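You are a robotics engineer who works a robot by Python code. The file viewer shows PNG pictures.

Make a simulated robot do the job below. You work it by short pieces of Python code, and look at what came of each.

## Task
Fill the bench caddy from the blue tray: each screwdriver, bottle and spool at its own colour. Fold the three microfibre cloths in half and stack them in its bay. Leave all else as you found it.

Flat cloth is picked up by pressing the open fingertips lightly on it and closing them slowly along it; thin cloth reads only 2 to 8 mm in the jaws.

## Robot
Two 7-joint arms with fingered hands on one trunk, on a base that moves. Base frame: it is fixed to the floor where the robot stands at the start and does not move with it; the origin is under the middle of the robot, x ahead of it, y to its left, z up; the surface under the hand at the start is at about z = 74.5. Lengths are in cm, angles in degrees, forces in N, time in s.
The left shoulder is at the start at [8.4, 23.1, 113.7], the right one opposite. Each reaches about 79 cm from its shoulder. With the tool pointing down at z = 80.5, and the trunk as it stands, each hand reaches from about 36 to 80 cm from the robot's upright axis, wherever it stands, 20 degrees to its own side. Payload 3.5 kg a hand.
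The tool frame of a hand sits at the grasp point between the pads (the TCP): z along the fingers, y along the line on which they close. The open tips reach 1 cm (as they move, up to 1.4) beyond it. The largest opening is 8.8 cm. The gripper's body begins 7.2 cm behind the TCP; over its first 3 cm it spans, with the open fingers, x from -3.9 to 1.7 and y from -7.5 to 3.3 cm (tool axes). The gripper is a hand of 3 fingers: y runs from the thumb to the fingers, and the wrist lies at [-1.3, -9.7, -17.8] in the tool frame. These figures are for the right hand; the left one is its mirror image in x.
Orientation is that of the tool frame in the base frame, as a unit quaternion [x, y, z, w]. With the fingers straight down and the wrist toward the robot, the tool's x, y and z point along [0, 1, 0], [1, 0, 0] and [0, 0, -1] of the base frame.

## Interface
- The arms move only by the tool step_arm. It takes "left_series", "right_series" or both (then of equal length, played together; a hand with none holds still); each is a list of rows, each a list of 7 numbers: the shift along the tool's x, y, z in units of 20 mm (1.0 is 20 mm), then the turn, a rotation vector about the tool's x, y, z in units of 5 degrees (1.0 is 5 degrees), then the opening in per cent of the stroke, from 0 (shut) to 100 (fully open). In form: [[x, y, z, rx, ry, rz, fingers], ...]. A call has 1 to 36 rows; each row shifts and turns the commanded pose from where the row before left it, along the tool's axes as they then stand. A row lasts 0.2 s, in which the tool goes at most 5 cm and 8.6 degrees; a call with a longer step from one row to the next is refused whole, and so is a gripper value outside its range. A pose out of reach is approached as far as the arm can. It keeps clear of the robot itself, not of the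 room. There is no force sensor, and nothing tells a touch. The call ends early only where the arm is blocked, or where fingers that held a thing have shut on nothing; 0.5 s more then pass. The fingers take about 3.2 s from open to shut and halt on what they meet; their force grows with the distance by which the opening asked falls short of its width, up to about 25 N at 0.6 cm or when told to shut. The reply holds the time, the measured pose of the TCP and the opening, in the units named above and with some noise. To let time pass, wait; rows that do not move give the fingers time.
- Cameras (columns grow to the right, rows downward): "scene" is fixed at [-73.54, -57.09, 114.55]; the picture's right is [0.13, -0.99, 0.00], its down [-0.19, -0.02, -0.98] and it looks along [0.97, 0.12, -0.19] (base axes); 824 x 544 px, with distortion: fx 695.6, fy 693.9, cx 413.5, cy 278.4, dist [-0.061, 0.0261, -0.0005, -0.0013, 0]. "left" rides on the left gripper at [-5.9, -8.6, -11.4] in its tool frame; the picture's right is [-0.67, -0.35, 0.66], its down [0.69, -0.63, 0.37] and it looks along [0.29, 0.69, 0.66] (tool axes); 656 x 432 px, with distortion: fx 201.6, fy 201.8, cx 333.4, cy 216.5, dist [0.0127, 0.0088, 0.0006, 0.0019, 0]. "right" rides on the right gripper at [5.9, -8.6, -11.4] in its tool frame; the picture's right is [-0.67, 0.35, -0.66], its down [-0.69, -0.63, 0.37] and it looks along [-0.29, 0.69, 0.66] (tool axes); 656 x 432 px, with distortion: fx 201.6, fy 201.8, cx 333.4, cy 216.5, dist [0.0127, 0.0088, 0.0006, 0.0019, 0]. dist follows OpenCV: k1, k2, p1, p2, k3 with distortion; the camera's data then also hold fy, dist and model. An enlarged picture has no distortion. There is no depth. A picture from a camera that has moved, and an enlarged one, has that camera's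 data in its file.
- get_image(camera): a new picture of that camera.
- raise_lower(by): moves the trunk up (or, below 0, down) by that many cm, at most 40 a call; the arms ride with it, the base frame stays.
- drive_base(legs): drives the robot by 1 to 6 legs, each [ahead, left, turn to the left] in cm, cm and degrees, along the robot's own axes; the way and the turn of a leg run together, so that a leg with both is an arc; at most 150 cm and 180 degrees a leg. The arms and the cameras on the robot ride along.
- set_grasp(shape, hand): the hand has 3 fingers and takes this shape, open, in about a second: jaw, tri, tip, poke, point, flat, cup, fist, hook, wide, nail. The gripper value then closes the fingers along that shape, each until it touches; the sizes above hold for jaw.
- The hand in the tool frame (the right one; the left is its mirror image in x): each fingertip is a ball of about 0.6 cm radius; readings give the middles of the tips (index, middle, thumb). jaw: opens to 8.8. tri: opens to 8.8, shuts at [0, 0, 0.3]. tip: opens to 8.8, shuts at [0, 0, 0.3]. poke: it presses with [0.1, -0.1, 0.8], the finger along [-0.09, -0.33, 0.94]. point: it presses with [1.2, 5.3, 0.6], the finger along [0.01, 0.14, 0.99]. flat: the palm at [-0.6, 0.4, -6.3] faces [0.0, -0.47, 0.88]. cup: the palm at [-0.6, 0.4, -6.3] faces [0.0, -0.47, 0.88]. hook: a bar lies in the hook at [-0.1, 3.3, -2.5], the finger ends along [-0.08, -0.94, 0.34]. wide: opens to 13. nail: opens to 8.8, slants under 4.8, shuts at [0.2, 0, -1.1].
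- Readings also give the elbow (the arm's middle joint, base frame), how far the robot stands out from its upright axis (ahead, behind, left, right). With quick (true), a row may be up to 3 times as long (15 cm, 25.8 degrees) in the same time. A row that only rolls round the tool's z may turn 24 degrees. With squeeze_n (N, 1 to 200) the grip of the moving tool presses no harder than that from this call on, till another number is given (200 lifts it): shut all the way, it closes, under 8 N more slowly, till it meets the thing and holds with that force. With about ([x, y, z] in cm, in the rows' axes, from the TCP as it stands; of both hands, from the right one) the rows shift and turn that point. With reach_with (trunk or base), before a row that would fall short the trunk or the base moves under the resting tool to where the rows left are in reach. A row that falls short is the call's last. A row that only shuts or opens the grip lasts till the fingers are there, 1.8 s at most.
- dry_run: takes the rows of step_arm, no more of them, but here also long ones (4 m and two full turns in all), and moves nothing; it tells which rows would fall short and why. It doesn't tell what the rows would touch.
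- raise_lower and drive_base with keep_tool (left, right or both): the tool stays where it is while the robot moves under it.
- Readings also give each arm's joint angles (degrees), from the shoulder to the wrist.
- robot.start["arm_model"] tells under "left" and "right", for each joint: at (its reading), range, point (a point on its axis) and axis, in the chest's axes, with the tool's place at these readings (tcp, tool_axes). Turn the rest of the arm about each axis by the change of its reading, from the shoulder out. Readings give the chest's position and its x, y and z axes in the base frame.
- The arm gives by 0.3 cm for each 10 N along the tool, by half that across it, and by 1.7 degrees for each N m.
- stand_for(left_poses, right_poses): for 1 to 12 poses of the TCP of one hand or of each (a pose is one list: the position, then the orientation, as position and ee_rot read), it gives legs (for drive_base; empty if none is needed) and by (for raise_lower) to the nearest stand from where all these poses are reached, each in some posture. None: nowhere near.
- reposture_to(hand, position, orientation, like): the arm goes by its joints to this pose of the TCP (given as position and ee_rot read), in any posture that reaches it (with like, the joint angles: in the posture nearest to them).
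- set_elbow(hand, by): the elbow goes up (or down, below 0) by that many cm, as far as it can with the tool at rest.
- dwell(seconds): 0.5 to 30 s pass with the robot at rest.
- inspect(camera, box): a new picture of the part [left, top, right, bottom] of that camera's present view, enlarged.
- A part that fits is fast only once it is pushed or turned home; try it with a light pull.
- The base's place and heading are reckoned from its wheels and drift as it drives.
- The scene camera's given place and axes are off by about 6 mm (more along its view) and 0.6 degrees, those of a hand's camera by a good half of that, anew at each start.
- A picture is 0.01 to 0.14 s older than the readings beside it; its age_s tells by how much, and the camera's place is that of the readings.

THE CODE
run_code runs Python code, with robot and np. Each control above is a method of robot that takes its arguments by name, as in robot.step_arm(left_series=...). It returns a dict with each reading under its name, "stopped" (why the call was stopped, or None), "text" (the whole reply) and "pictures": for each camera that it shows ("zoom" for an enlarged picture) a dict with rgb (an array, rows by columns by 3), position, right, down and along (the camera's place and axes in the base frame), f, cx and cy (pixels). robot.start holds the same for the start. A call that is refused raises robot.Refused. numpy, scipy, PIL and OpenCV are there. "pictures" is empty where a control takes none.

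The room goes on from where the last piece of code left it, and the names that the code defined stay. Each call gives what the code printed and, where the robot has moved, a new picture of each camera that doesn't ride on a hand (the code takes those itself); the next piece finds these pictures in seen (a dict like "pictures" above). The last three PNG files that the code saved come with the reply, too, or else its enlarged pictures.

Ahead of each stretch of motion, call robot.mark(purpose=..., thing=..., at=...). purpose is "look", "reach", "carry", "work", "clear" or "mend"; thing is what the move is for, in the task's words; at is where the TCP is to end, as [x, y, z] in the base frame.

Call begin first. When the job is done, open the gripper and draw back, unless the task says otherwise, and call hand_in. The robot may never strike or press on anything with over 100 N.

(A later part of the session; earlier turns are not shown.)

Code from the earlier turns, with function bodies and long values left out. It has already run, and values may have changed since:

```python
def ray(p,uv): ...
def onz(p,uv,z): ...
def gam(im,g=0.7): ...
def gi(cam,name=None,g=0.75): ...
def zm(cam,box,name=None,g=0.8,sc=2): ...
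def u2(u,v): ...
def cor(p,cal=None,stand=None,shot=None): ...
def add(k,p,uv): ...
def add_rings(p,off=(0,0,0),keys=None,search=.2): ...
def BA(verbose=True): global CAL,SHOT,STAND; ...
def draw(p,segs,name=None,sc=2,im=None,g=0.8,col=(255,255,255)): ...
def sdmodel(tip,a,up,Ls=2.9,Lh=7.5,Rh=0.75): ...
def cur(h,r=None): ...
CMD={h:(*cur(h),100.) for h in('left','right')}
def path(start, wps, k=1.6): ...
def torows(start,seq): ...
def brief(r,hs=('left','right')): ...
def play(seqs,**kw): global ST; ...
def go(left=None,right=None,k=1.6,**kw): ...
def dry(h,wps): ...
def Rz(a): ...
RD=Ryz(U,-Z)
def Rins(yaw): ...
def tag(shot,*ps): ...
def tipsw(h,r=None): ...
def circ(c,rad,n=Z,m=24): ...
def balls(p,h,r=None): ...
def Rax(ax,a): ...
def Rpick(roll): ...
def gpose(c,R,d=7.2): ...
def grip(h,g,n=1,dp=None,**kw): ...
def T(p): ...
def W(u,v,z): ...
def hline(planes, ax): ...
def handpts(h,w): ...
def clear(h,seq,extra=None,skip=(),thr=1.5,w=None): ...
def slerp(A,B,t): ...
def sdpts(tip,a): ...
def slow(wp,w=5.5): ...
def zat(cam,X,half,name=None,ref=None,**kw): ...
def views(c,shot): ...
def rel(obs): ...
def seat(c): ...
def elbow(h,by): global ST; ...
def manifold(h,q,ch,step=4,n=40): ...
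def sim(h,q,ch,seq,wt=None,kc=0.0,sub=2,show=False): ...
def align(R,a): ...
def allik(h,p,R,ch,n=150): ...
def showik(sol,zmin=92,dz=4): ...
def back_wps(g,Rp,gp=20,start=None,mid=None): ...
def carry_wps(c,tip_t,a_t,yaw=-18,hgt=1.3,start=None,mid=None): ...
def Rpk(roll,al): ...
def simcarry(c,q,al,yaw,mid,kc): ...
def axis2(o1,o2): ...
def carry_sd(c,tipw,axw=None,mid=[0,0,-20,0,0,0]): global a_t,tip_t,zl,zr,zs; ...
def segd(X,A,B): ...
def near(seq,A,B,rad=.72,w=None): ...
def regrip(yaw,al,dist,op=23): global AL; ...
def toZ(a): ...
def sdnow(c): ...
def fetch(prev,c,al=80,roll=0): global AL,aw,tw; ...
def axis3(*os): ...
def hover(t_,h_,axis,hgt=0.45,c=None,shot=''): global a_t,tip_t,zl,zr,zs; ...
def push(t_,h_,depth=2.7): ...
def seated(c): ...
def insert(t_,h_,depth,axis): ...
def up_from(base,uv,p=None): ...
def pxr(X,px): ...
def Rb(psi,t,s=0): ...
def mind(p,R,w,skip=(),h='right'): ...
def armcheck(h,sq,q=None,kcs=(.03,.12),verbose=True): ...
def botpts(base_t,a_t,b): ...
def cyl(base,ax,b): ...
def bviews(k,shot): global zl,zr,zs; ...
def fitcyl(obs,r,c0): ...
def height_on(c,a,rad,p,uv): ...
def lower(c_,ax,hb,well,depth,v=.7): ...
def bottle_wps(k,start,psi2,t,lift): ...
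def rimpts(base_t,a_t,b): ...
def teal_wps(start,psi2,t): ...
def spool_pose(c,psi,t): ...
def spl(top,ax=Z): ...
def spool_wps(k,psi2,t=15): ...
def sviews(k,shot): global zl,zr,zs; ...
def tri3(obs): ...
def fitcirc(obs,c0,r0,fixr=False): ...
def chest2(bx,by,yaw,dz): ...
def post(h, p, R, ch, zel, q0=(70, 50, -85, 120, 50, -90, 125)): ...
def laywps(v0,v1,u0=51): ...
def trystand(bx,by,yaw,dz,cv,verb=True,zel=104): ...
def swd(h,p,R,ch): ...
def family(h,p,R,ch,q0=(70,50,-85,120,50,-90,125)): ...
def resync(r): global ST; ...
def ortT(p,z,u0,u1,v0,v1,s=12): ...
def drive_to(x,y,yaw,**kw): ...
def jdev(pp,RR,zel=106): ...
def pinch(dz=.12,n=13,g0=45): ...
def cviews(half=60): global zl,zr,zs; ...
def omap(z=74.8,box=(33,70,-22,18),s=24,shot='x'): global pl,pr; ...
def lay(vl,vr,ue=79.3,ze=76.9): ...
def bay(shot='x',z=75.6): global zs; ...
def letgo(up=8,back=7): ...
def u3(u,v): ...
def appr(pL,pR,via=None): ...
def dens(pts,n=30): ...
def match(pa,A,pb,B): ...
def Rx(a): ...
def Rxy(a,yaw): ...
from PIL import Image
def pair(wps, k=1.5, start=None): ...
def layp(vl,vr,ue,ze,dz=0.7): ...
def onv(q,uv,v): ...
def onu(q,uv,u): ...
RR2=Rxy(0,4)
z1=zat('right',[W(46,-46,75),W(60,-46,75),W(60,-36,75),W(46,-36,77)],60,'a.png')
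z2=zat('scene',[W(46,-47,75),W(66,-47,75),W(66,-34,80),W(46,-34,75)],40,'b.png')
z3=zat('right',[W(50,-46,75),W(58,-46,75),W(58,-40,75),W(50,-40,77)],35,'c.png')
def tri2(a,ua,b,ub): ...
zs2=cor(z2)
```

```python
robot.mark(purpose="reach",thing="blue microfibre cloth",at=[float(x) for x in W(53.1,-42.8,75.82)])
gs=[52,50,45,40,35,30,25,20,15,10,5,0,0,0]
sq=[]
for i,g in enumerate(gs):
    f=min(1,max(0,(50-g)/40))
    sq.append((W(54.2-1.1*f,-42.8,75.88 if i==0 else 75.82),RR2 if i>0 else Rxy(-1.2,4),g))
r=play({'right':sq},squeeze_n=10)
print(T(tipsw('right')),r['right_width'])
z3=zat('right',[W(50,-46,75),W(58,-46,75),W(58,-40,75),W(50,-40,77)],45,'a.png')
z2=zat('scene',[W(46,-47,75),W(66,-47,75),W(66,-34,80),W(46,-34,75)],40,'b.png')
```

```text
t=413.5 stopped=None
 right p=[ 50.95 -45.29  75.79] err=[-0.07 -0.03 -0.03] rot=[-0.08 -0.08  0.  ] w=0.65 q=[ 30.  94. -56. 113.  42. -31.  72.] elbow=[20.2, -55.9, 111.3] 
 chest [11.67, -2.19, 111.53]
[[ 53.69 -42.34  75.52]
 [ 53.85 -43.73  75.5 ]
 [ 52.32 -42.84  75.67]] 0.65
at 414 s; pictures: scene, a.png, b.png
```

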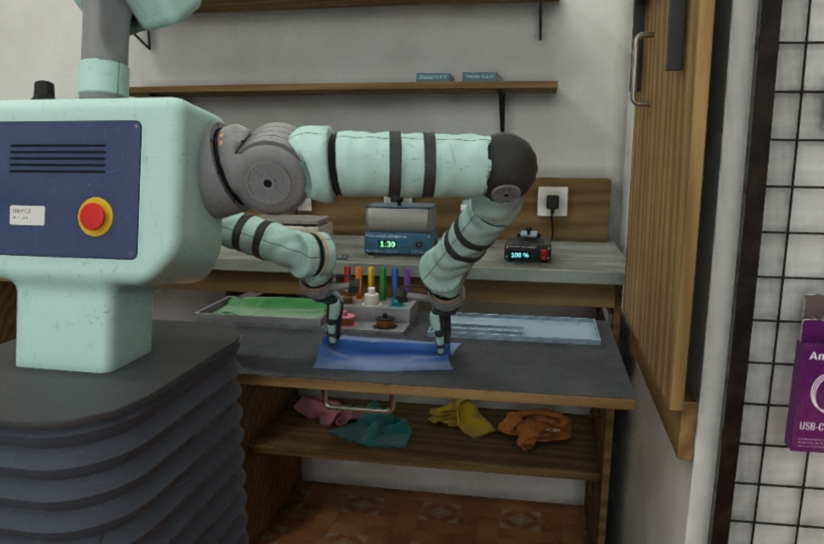

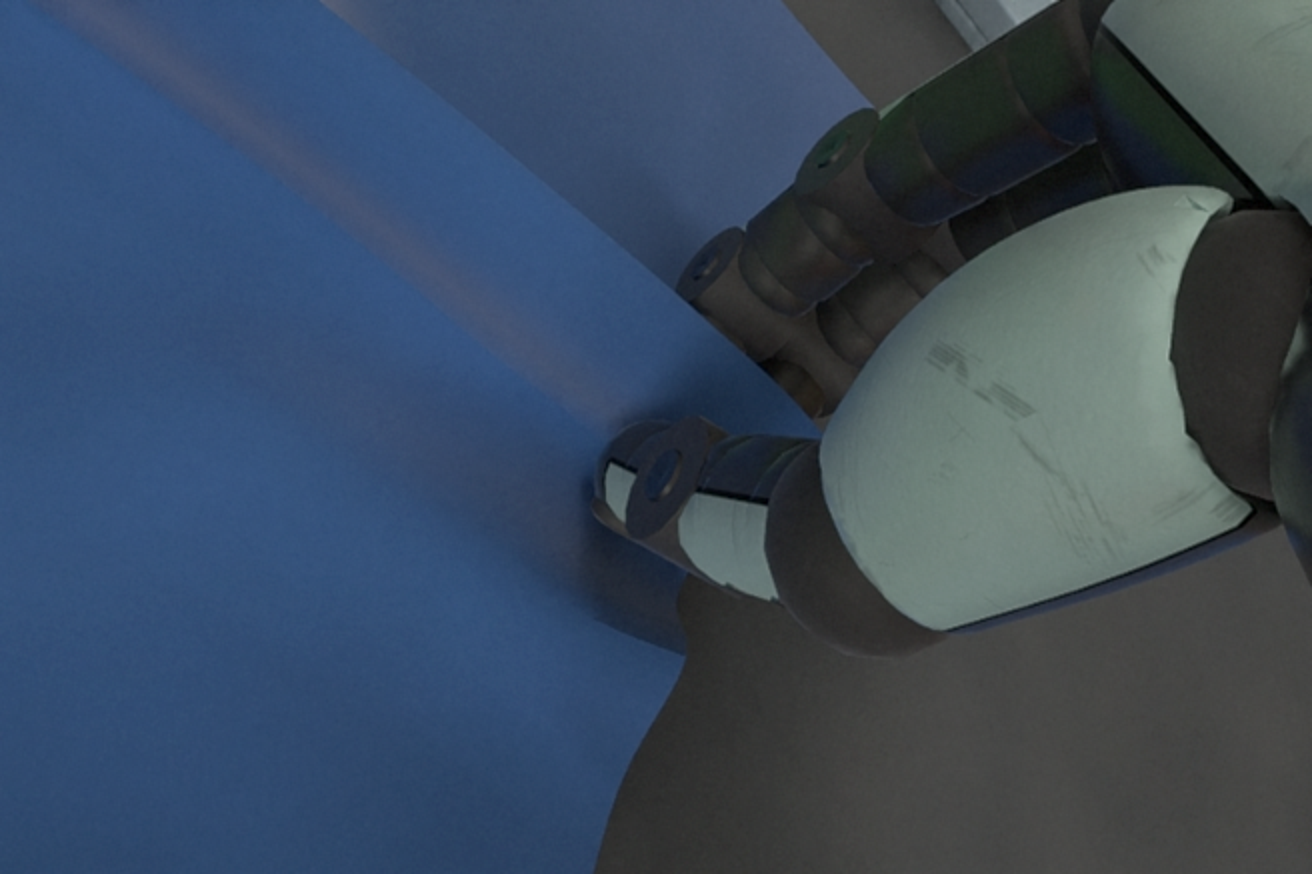

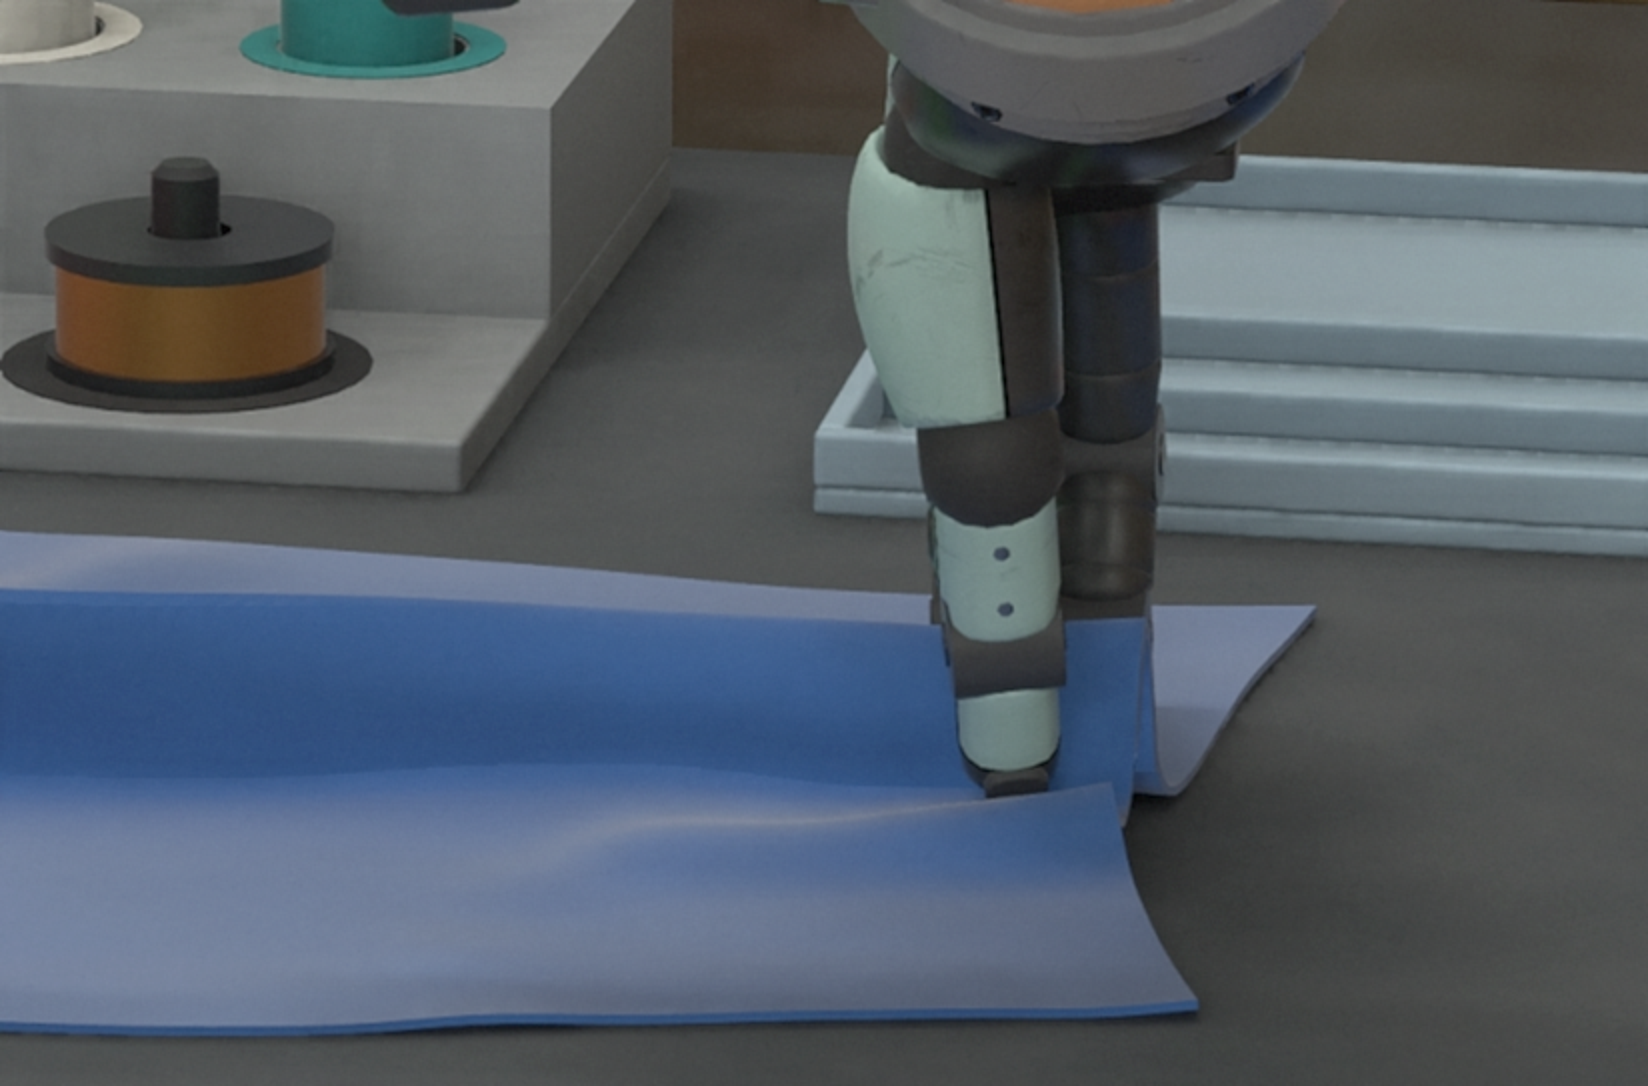

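```python
robot.mark(purpose="carry",thing="blue microfibre cloth",at=[float(x) for x in W(53.0,-41.6,90)])
sq=pair([(W(51.3,-22.5,78.4),W(52.9,-42.8,77.6),.5),(W(52,-22.4,82),W(52.7,-42.6,81.8),1.2,Rxy(0,1.5),Rxy(0,2)),(W(53,-21.5,90),W(53,-41.7,90),1.8,RD,RD)])
for h in sq: clear(h,sq[h])
r=play(sq)
z2=zat('scene',[W(50,-47,75),W(56,-47,92),W(56,-17,92),W(50,-17,75)],60,'b.png')
pl=gi('left');pr=gi('right')
Image.fromarray(np.hstack([gam(pl['rgb'],.75),gam(pr['rgb'],.75)])).resize((1968,648),Image.BICUBIC).save('a.png')
```

```text
clear left 15 {}
clear right 15 {'table': (0.25, 'idx', 0)}
t=417.0 stopped=None
 left p=[ 51.96 -23.96  90.02] err=[0.03 0.02 0.02] rot=[0.08 0.08 0.28] w=0.00 q=[ 110.    0.  -85.   78.   92. -102.  137.] elbow=[44.8, 5.9, 114.3]
 right p=[ 50.9  -44.17  89.9 ] err=[-0.07 -0.01 -0.1 ] rot=[ 0.    0.   -0.05] w=0.65 q=[ 41. 112. -51. 127.  72. -40.  66.] elbow=[17.2, -54.5, 121.2] 
 chest [11.7, -2.18, 111.5]
at 418 s; pictures: scene, b.png, a.png
```

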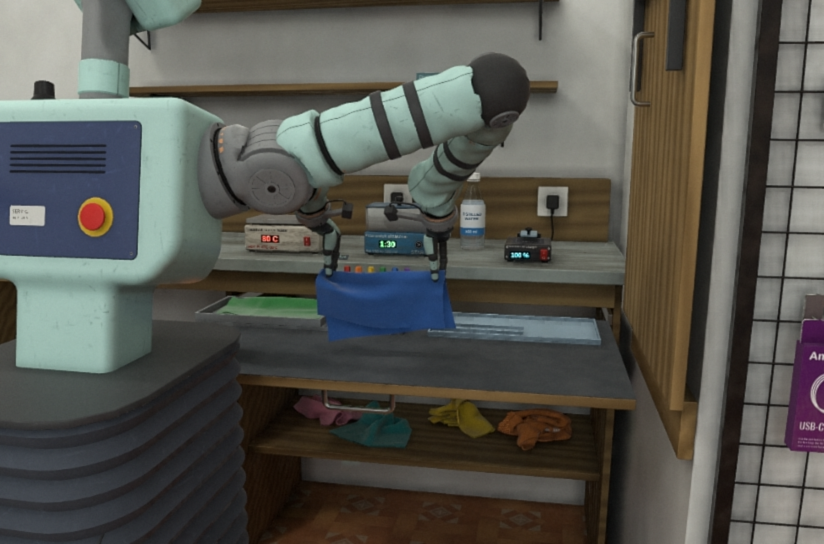

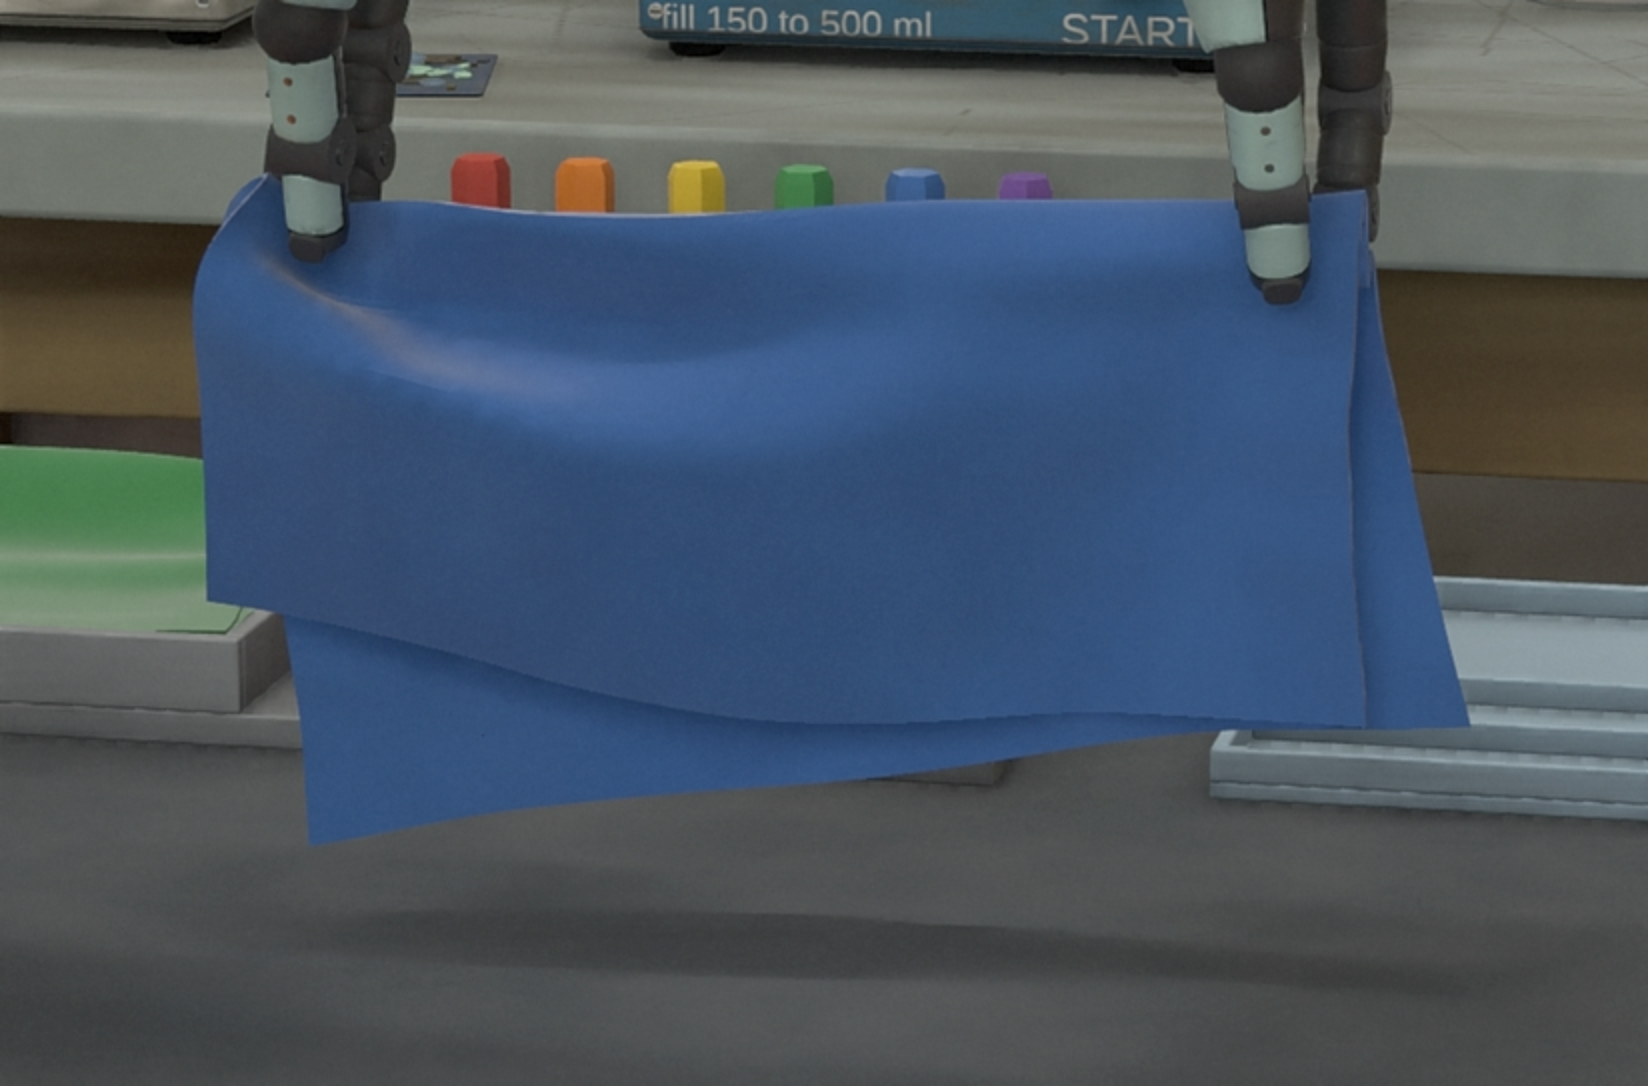

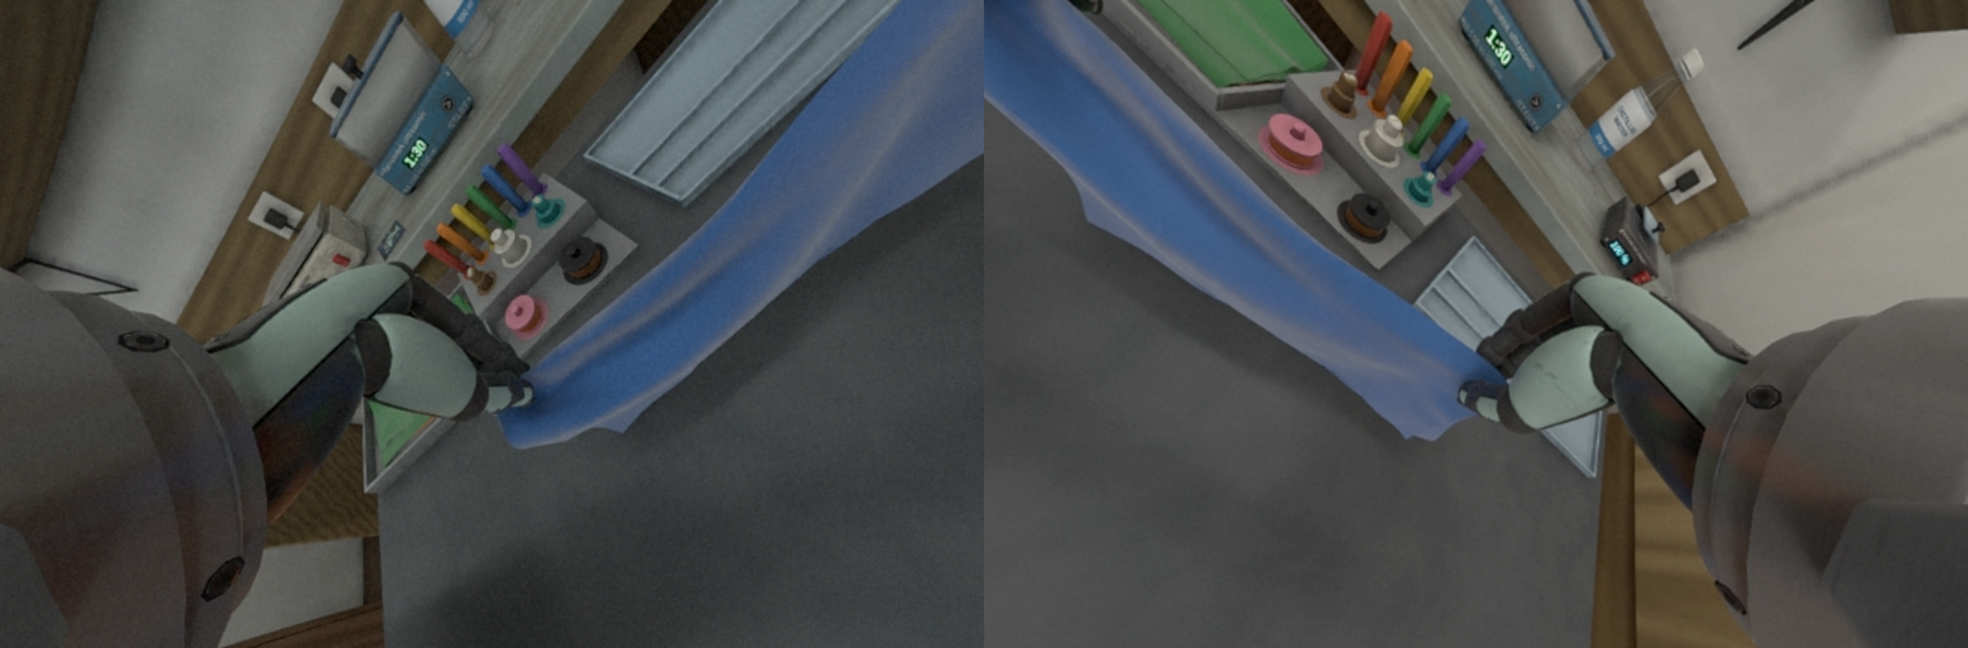

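```python
zs2=cor(z2);pl['cam']='left';pr['cam']='right'
cl,cr=cor(pl),cor(pr)
def h2(x,y): return ((x+.5)/1.5-.5,(y+.5)/1.5-.5)
S=dict(nl=(207,600),fl=(310,846),nr=(1365,724),fr=(1469,725),bl=(195,290),topl=(265,175),topr=(1365,190))
for k,px in S.items(): print(k,[np.round(onu(zs2,u2(*px),u),1) for u in(51,53,55)])
for nm,c,px in[('L1',cl,(625,431)),('L2',cl,(520,447)),('R1',cr,(1088-984,218)),('R2',cr,(1408-984,438)),('R3',cr,(1435-984,440))]:
    print(nm,{k:(np.round(a,1).tolist(),round(b,2)) for k in S for a,b in[tri2(zs2,u2(*S[k]),c,h2(*px))] if b<1.5})
z4=zat('left',[W(50,-19,76),W(56,-19,76),W(50,-19,90),W(56,-26,90)],50,'a.png',)
z5=zat('right',[W(48,-19,76),W(56,-19,76),W(50,-19,90),W(56,-30,80)],50,'c.png',)
```

```text
nl [array([ 51. , -19.3,  82. ]), array([ 53. , -18.7,  81.5]), array([ 55. , -18. ,  80.9])]
fl [array([ 51. , -21.5,  76.8]), array([ 53. , -20.8,  76.2]), array([ 55. , -20.2,  75.6])]
nr [array([ 51. , -43.7,  80.6]), array([ 53. , -43.4,  80.1]), array([ 55. , -43.1,  79.5])]
fr [array([ 51. , -45.8,  80.7]), array([ 53. , -45.6,  80.2]), array([ 55. , -45.3,  79.6])]
bl [array([ 51. , -19.2,  88.6]), array([ 53. , -18.5,  88.2]), array([ 55. , -17.9,  87.7])]
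topl [array([ 51. , -20.8,  91.1]), array([ 53. , -20.1,  90.7]), array([ 55. , -19.5,  90.3])]
topr [array([ 51. , -43.5,  91.6]), array([ 53. , -43.3,  91.2]), array([ 55. , -43. ,  90.9])]
L1 {'fl': ([52.3, -21.2, 76.4], np.float64(0.35))}
L2 {'bl': ([50.8, -19.4, 88.6], np.float64(0.22)), 'topl': ([49.5, -21.2, 91.4], np.float64(0.05))}
R1 {'fl': ([52.6, -21.0, 76.3], np.float64(0.01))}
R2 {'nr': ([52.1, -43.7, 80.4], np.float64(0.31))}
R3 {'fr': ([53.3, -45.7, 80.2], np.float64(0.44))}
Traceback (most recent call last):
  File "code204", line 9, in <module>
    z5=zat('right',[W(48,-19,76),W(56,-19,76),W(50,-19,90),W(56,-30,80)],50,'c.png',)
  File "code29", line 10, in zat
    return zm(cam,[l,t,l+2*hw,t+2*hh],name,**kw)
  File "code17", line 3, in zm
    z=robot.inspect(camera=cam,box=[int(b) for b in box])['pictures']['zoom']; z['cam']=cam
      ~~~~~~~~~~~~~^^^^^^^^^^^^^^^^^^^^^^^^^^^^^^^^^^^^^^
Refused: -66 is not a number from 0 to 656
at 418 s; pictures: a.png
```

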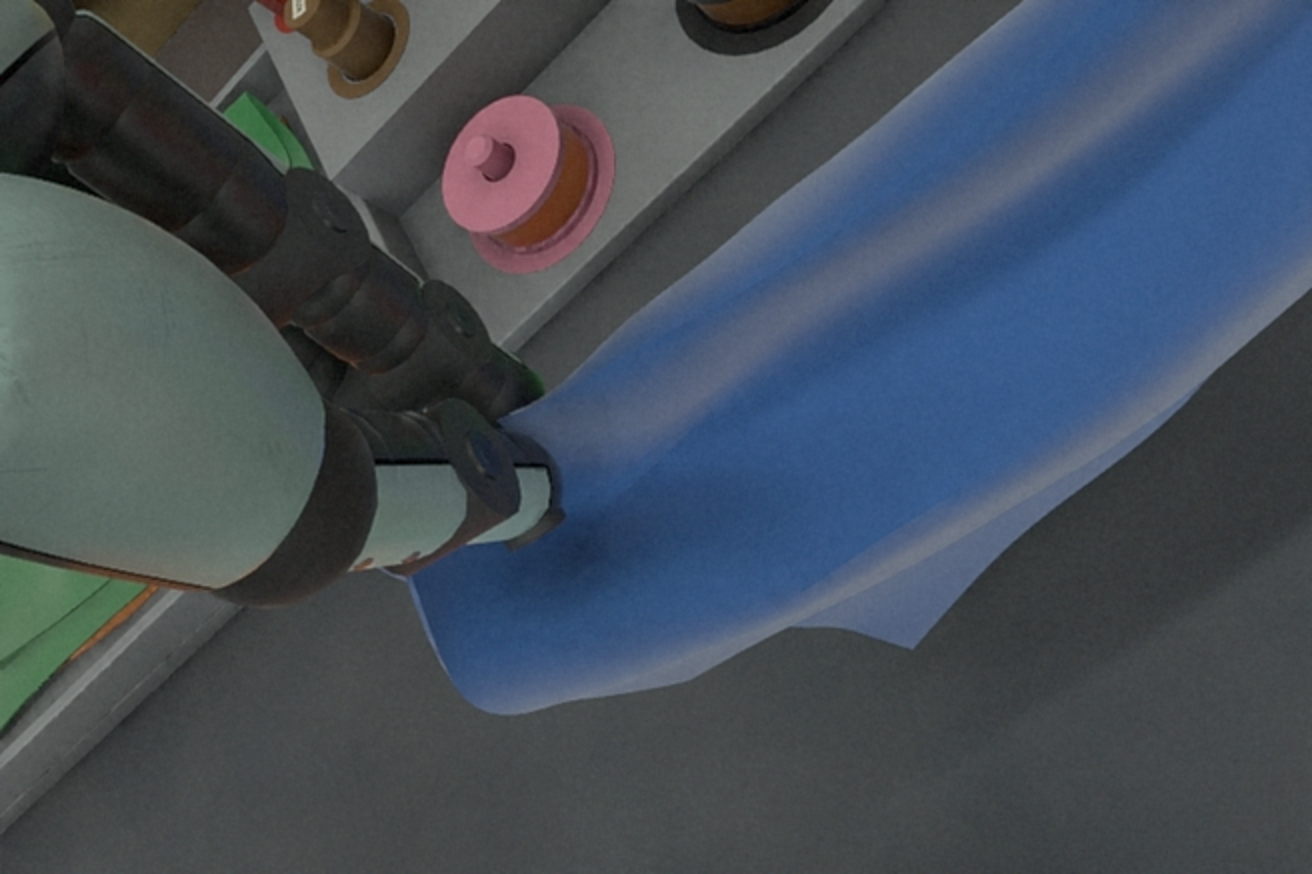

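```python
carry=[(W(54.5,-10,91.3),W(54.5,-30.1,89.0),2.2),(W(59,6.5,91.7),W(59,-13.45,88.5),2.4),(W(63.5,9.0,91.6),W(63.3,-10.95,88.4),1.7),(W(68.7,9.0,91.2),W(68.3,-10.95,88.0),1.1)]
rest=[(W(69.2,9.0,89.6),W(68.8,-10.95,86.4),.8),(W(71.3,9.0,88.3),W(70.3,-10.95,85.8),.8),(W(70.0,9.0,84.3),W(70.3,-11.1,85.5),.8),(W(74,9.0,82),W(75,-11.1,82.6),1.2),(W(77,9,78.4),W(78.3,-11.1,78.8),1.)]
sq=pair(carry+rest)
for h in sq: clear(h,sq[h])
print(len(sq['left']))
s2={h:sq[h][::2]+[sq[h][-1]] for h in sq}
d=robot.dry_run(left_series=torows(CMD['left'],s2['left']),right_series=torows(CMD['right'],s2['right']));print(d['text'])
```

```text
clear left 43 {}
clear right 43 {}
43
every row is in reach
left fingertips at the last pose, as now bent (base frame): [[77.6, 5.0, 78.1], [77.5, 6.4, 78.1], [76.6, 5.4, 78.2]]
right fingertips at the last pose, as now bent (base frame): [[78.2, -14.4, 78.6], [78.3, -15.7, 78.5], [76.9, -14.7, 78.7]]
at 418 s; pictures: scene
```

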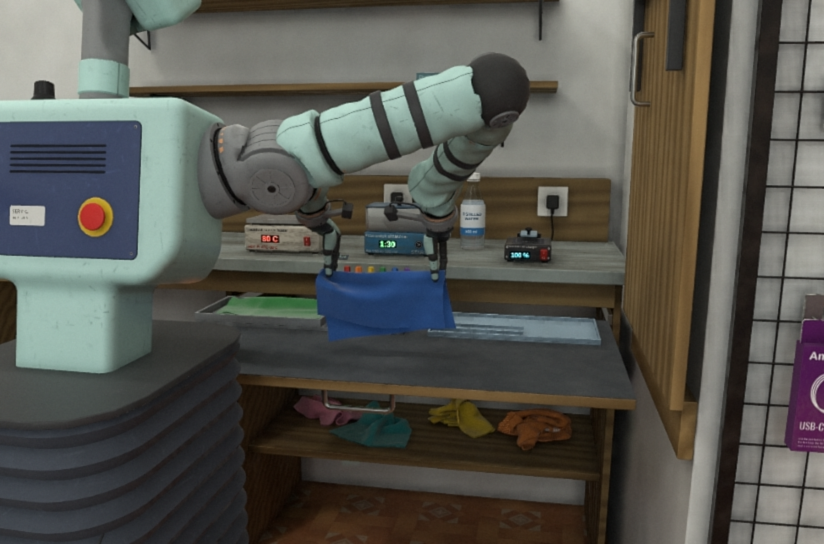

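```python
robot.mark(purpose="carry",thing="blue microfibre cloth",at=[float(x) for x in W(68.3,-10.95,88.0)])
sq=pair(carry)
r=play(sq)
def look2():
    global z2,pl,pr,cl,cr,zs2
    z2=zat('scene',[W(65,-15,75),W(65,14,75),W(70,14,91),W(83,-15,80)],60,'b.png');zs2=cor(z2)
    pl=gi('left');pr=gi('right');pl['cam']='left';pr['cam']='right';cl,cr=cor(pl),cor(pr)
    Image.fromarray(np.hstack([gam(pl['rgb'],.75),gam(pr['rgb'],.75)])).resize((1968,648),Image.BICUBIC).save('a.png')
look2()
```

```text
t=423.2 stopped=None
 left p=[69.01  5.89 91.25] err=[-0.04  0.15  0.05] rot=[0.08 0.08 0.28] w=0.00 q=[ 95.  51. -83.  99.  79. -80. 101.] elbow=[46.5, 33.0, 114.5]
 right p=[ 67.55 -14.16  87.83] err=[-0.16  0.   -0.17] rot=[ 0.    0.   -0.05] w=0.65 q=[ 73.  43. -58.  98.  70. -97.  97.] elbow=[42.2, -39.3, 103.9] 
 chest [11.85, -1.92, 111.5]
at 423 s; pictures: scene, b.png, a.png
```

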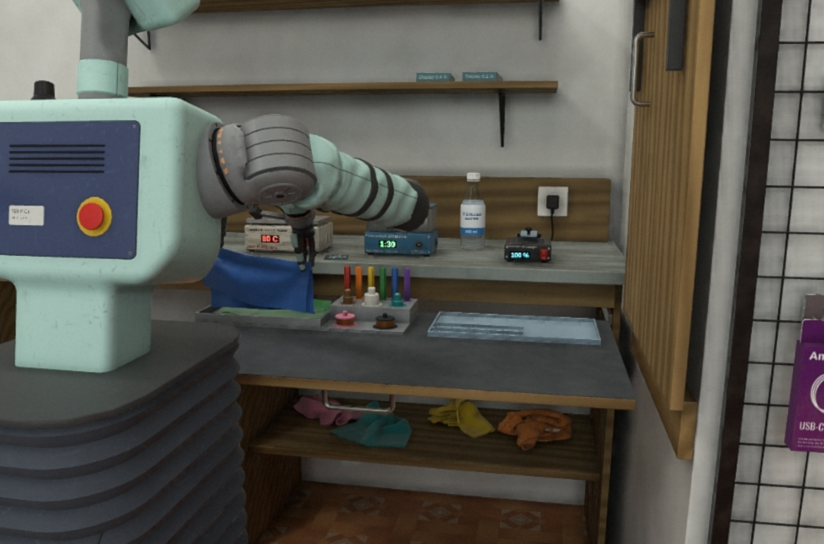

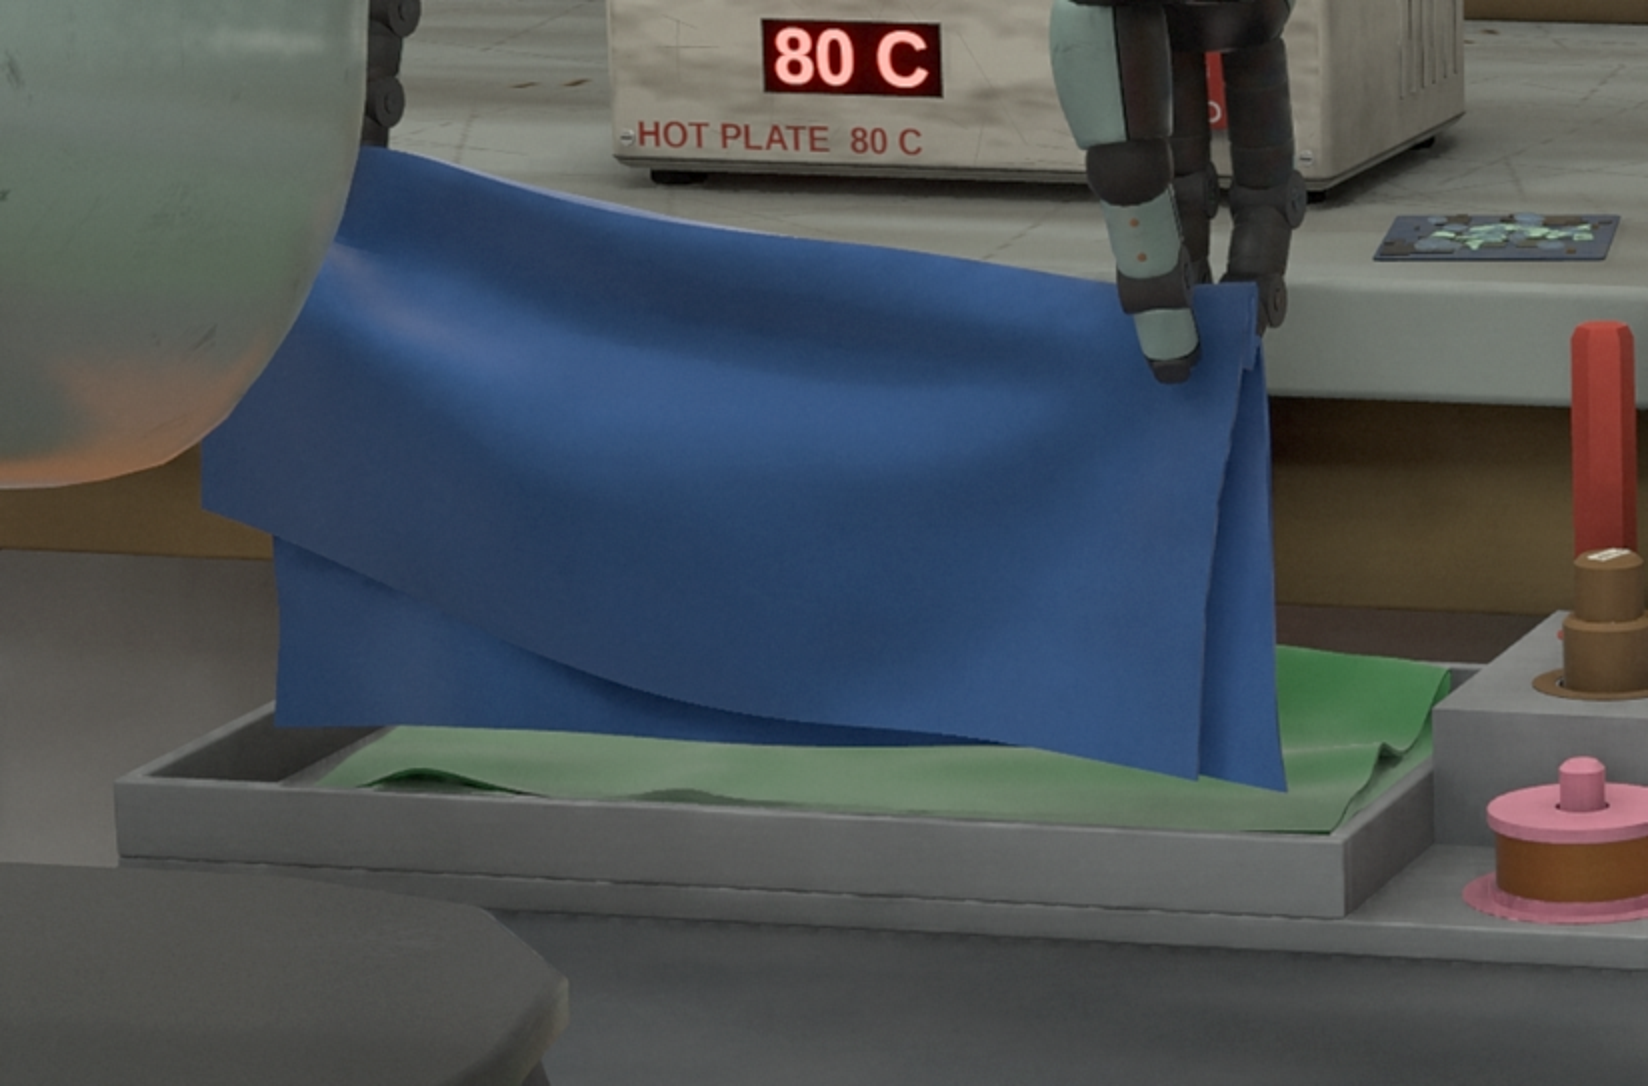

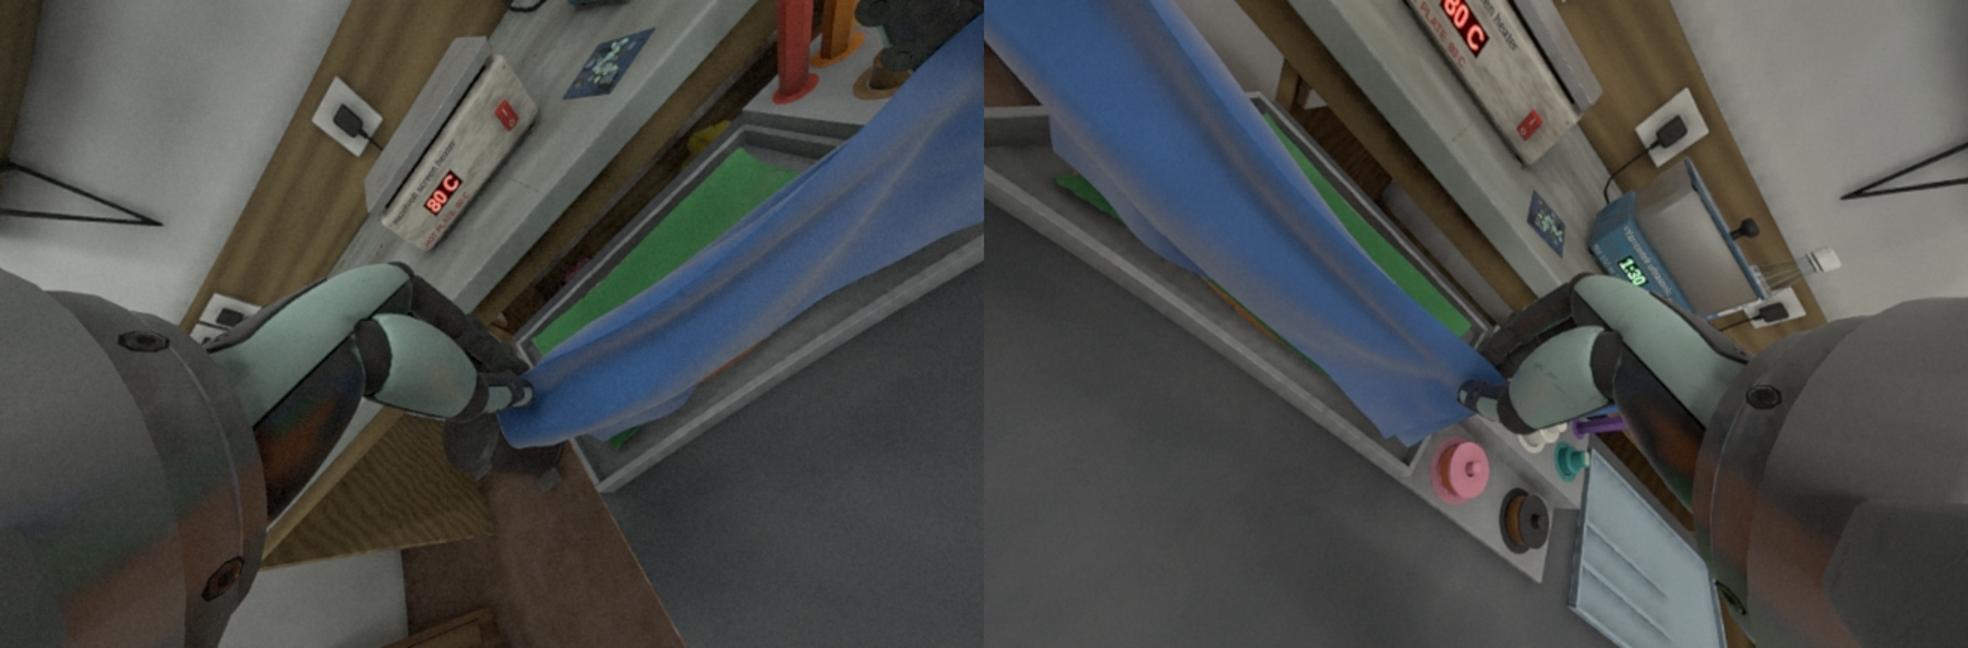

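```python
S=dict(nl=(203,508),fl=(277,725),nr=(1197,778),fr=(1287,791))
for k,px in S.items(): print(k,[np.round(onu(zs2,u2(*px),u),1) for u in(66.5,68,69.5)])
for nm,c,px in[('L1',cl,(603,441)),('R1',cr,(1053-984,150)),('R2',cr,(1408-984,445)),('R3',cr,(1394-984,436))]:
    print(nm,{k:(np.round(a,1).tolist(),round(b,2)) for k in S for a,b in[tri2(zs2,u2(*S[k]),c,h2(*px))] if b<1.5})
print('green corner',T(onz(cl,h2(612,446),75.8)),T(onz(cr,h2(1056-984,180),75.8)))
z4=zm('right',[230,235,350,315],'a.png');z5=zm('left',[340,230,490,330],'c.png')
```

```text
nl [array([66.5, 11.7, 83.3]), array([68. , 12.5, 83. ]), array([69.5, 13.3, 82.7])]
fl [array([66.5, 10.2, 78.4]), array([68., 11., 78.]), array([69.5, 11.8, 77.6])]
nr [array([ 66.5, -11.5,  78.2]), array([ 68. , -11. ,  77.8]), array([ 69.5, -10.5,  77.5])]
fr [array([ 66.5, -13.6,  78. ]), array([ 68. , -13.1,  77.7]), array([ 69.5, -12.6,  77.3])]
L1 {'fl': ([68.2, 11.0, 77.9], np.float64(0.1))}
R1 {'fl': ([68.3, 11.1, 77.9], np.float64(0.05))}
R2 {'fr': ([67.1, -13.5, 77.9], np.float64(0.15))}
R3 {'nr': ([66.7, -11.8, 78.4], np.float64(0.65)), 'fr': ([67.4, -12.8, 77.6], np.float64(0.95))}
green corner [68.2  11.24 75.8 ] [67.95 11.1  75.8 ]
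at 423 s; pictures: a.png, c.png
```

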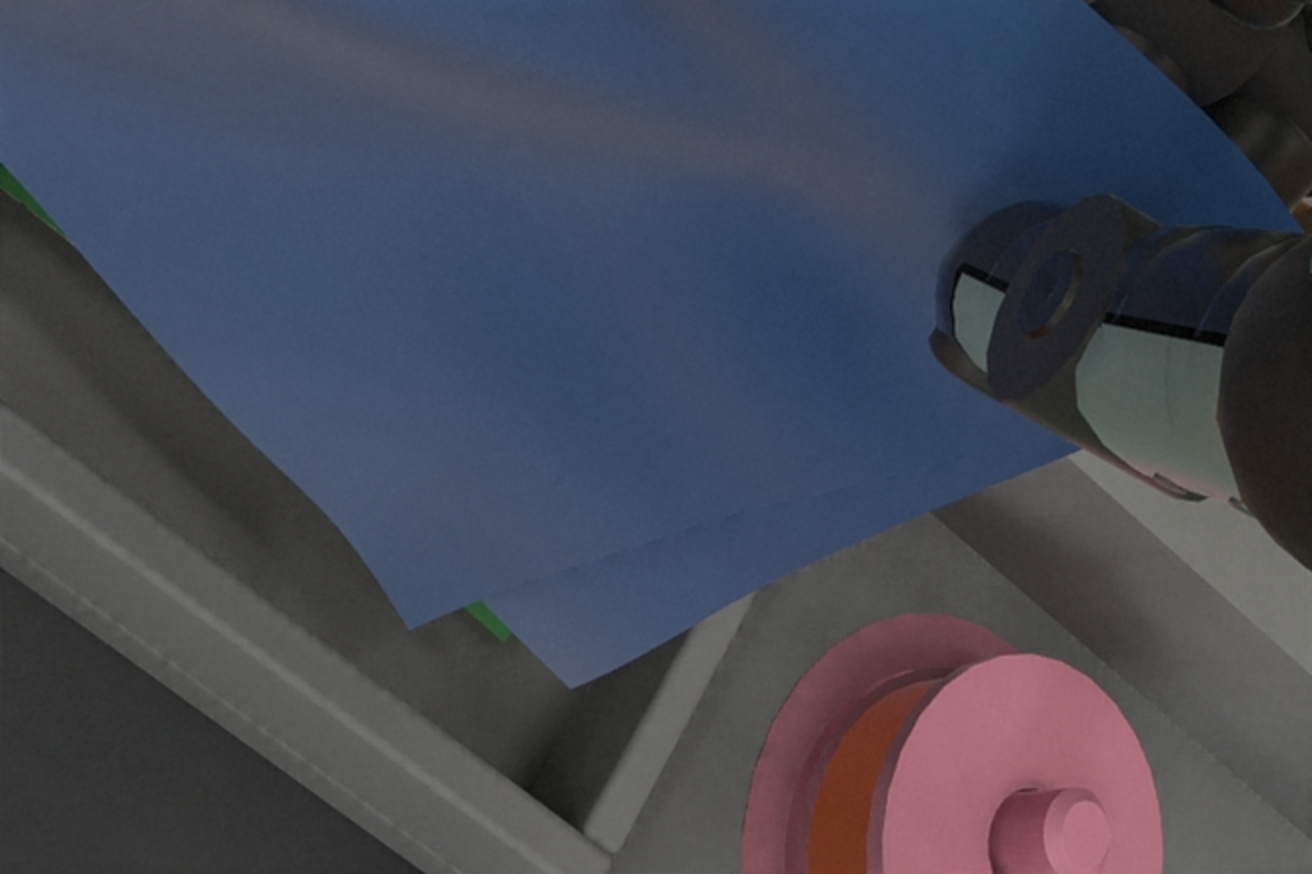

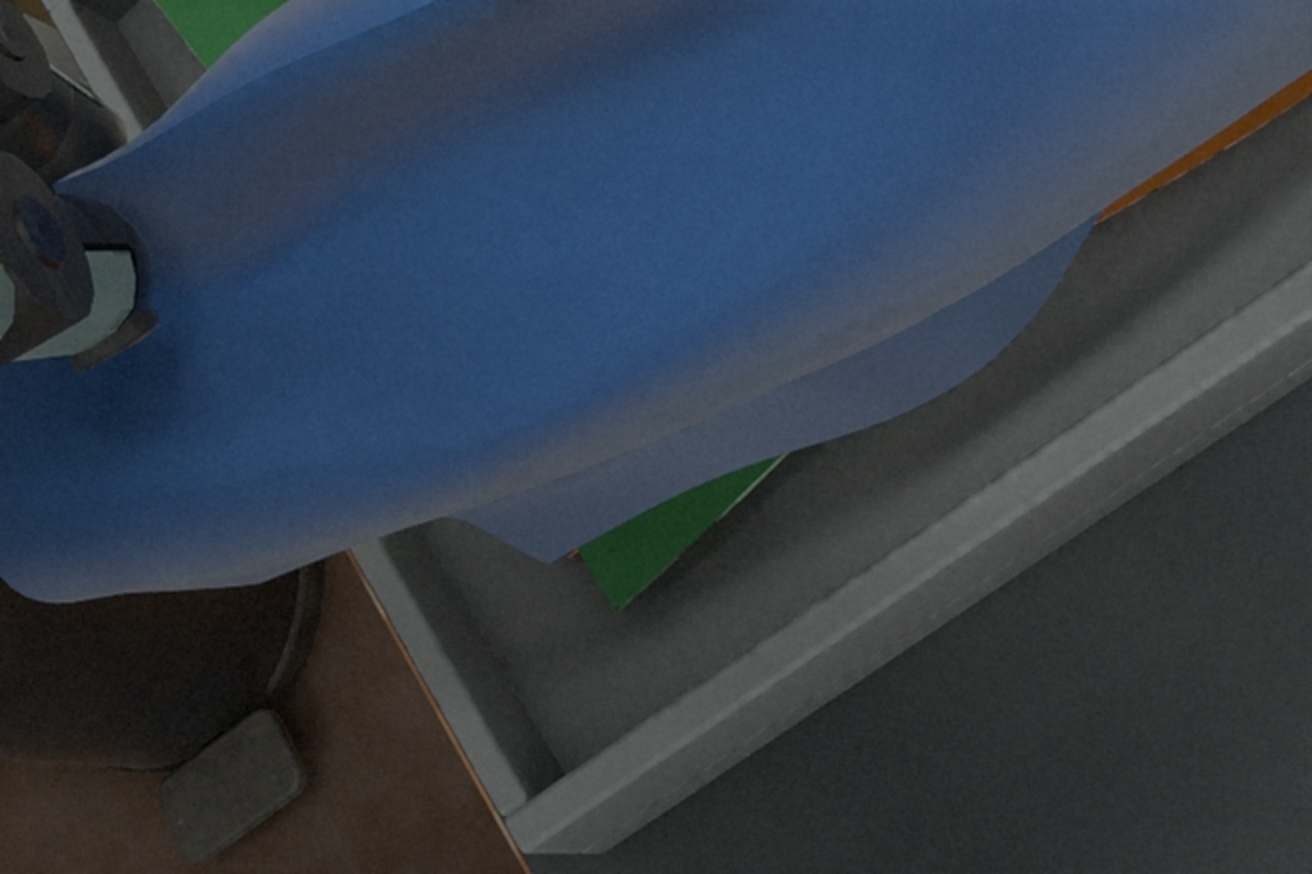

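```python
robot.mark(purpose="work",thing="blue microfibre cloth",at=[float(x) for x in W(70.4,9.0,84.8)])
arc=[(W(69.4,9.1,89.2),W(69.6,-10.85,86.0),.8),(W(71.9,9.1,87.9),W(71.0,-10.9,85.6),.8),(W(71.5,9.05,86.2),W(70.8,-11.05,85.6),.8),(W(70.4,9.0,84.8),W(70.5,-11.1,85.6),.7)]
r=play(pair(arc,k=1.2))
look2()
z5=zm('left',[320,190,530,330],'c.png')
```

```text
t=426.4 stopped=None
 left p=[70.74  5.78 84.88] err=[-0.01  0.12  0.08] rot=[ 0.16 -0.    0.28] w=0.00 q=[ 88.  46. -84.  91.  70. -74.  98.] elbow=[47.0, 31.6, 110.31]
 right p=[ 69.78 -14.41  85.51] err=[-0.12  0.01 -0.09] rot=[ 0.    0.   -0.05] w=0.65 q=[ 73.  41. -60.  91.  66. -90.  92.] elbow=[42.5, -38.3, 103.2] 
 chest [11.87, -1.92, 111.48]
at 426 s; pictures: scene, b.png, a.png, c.png
```

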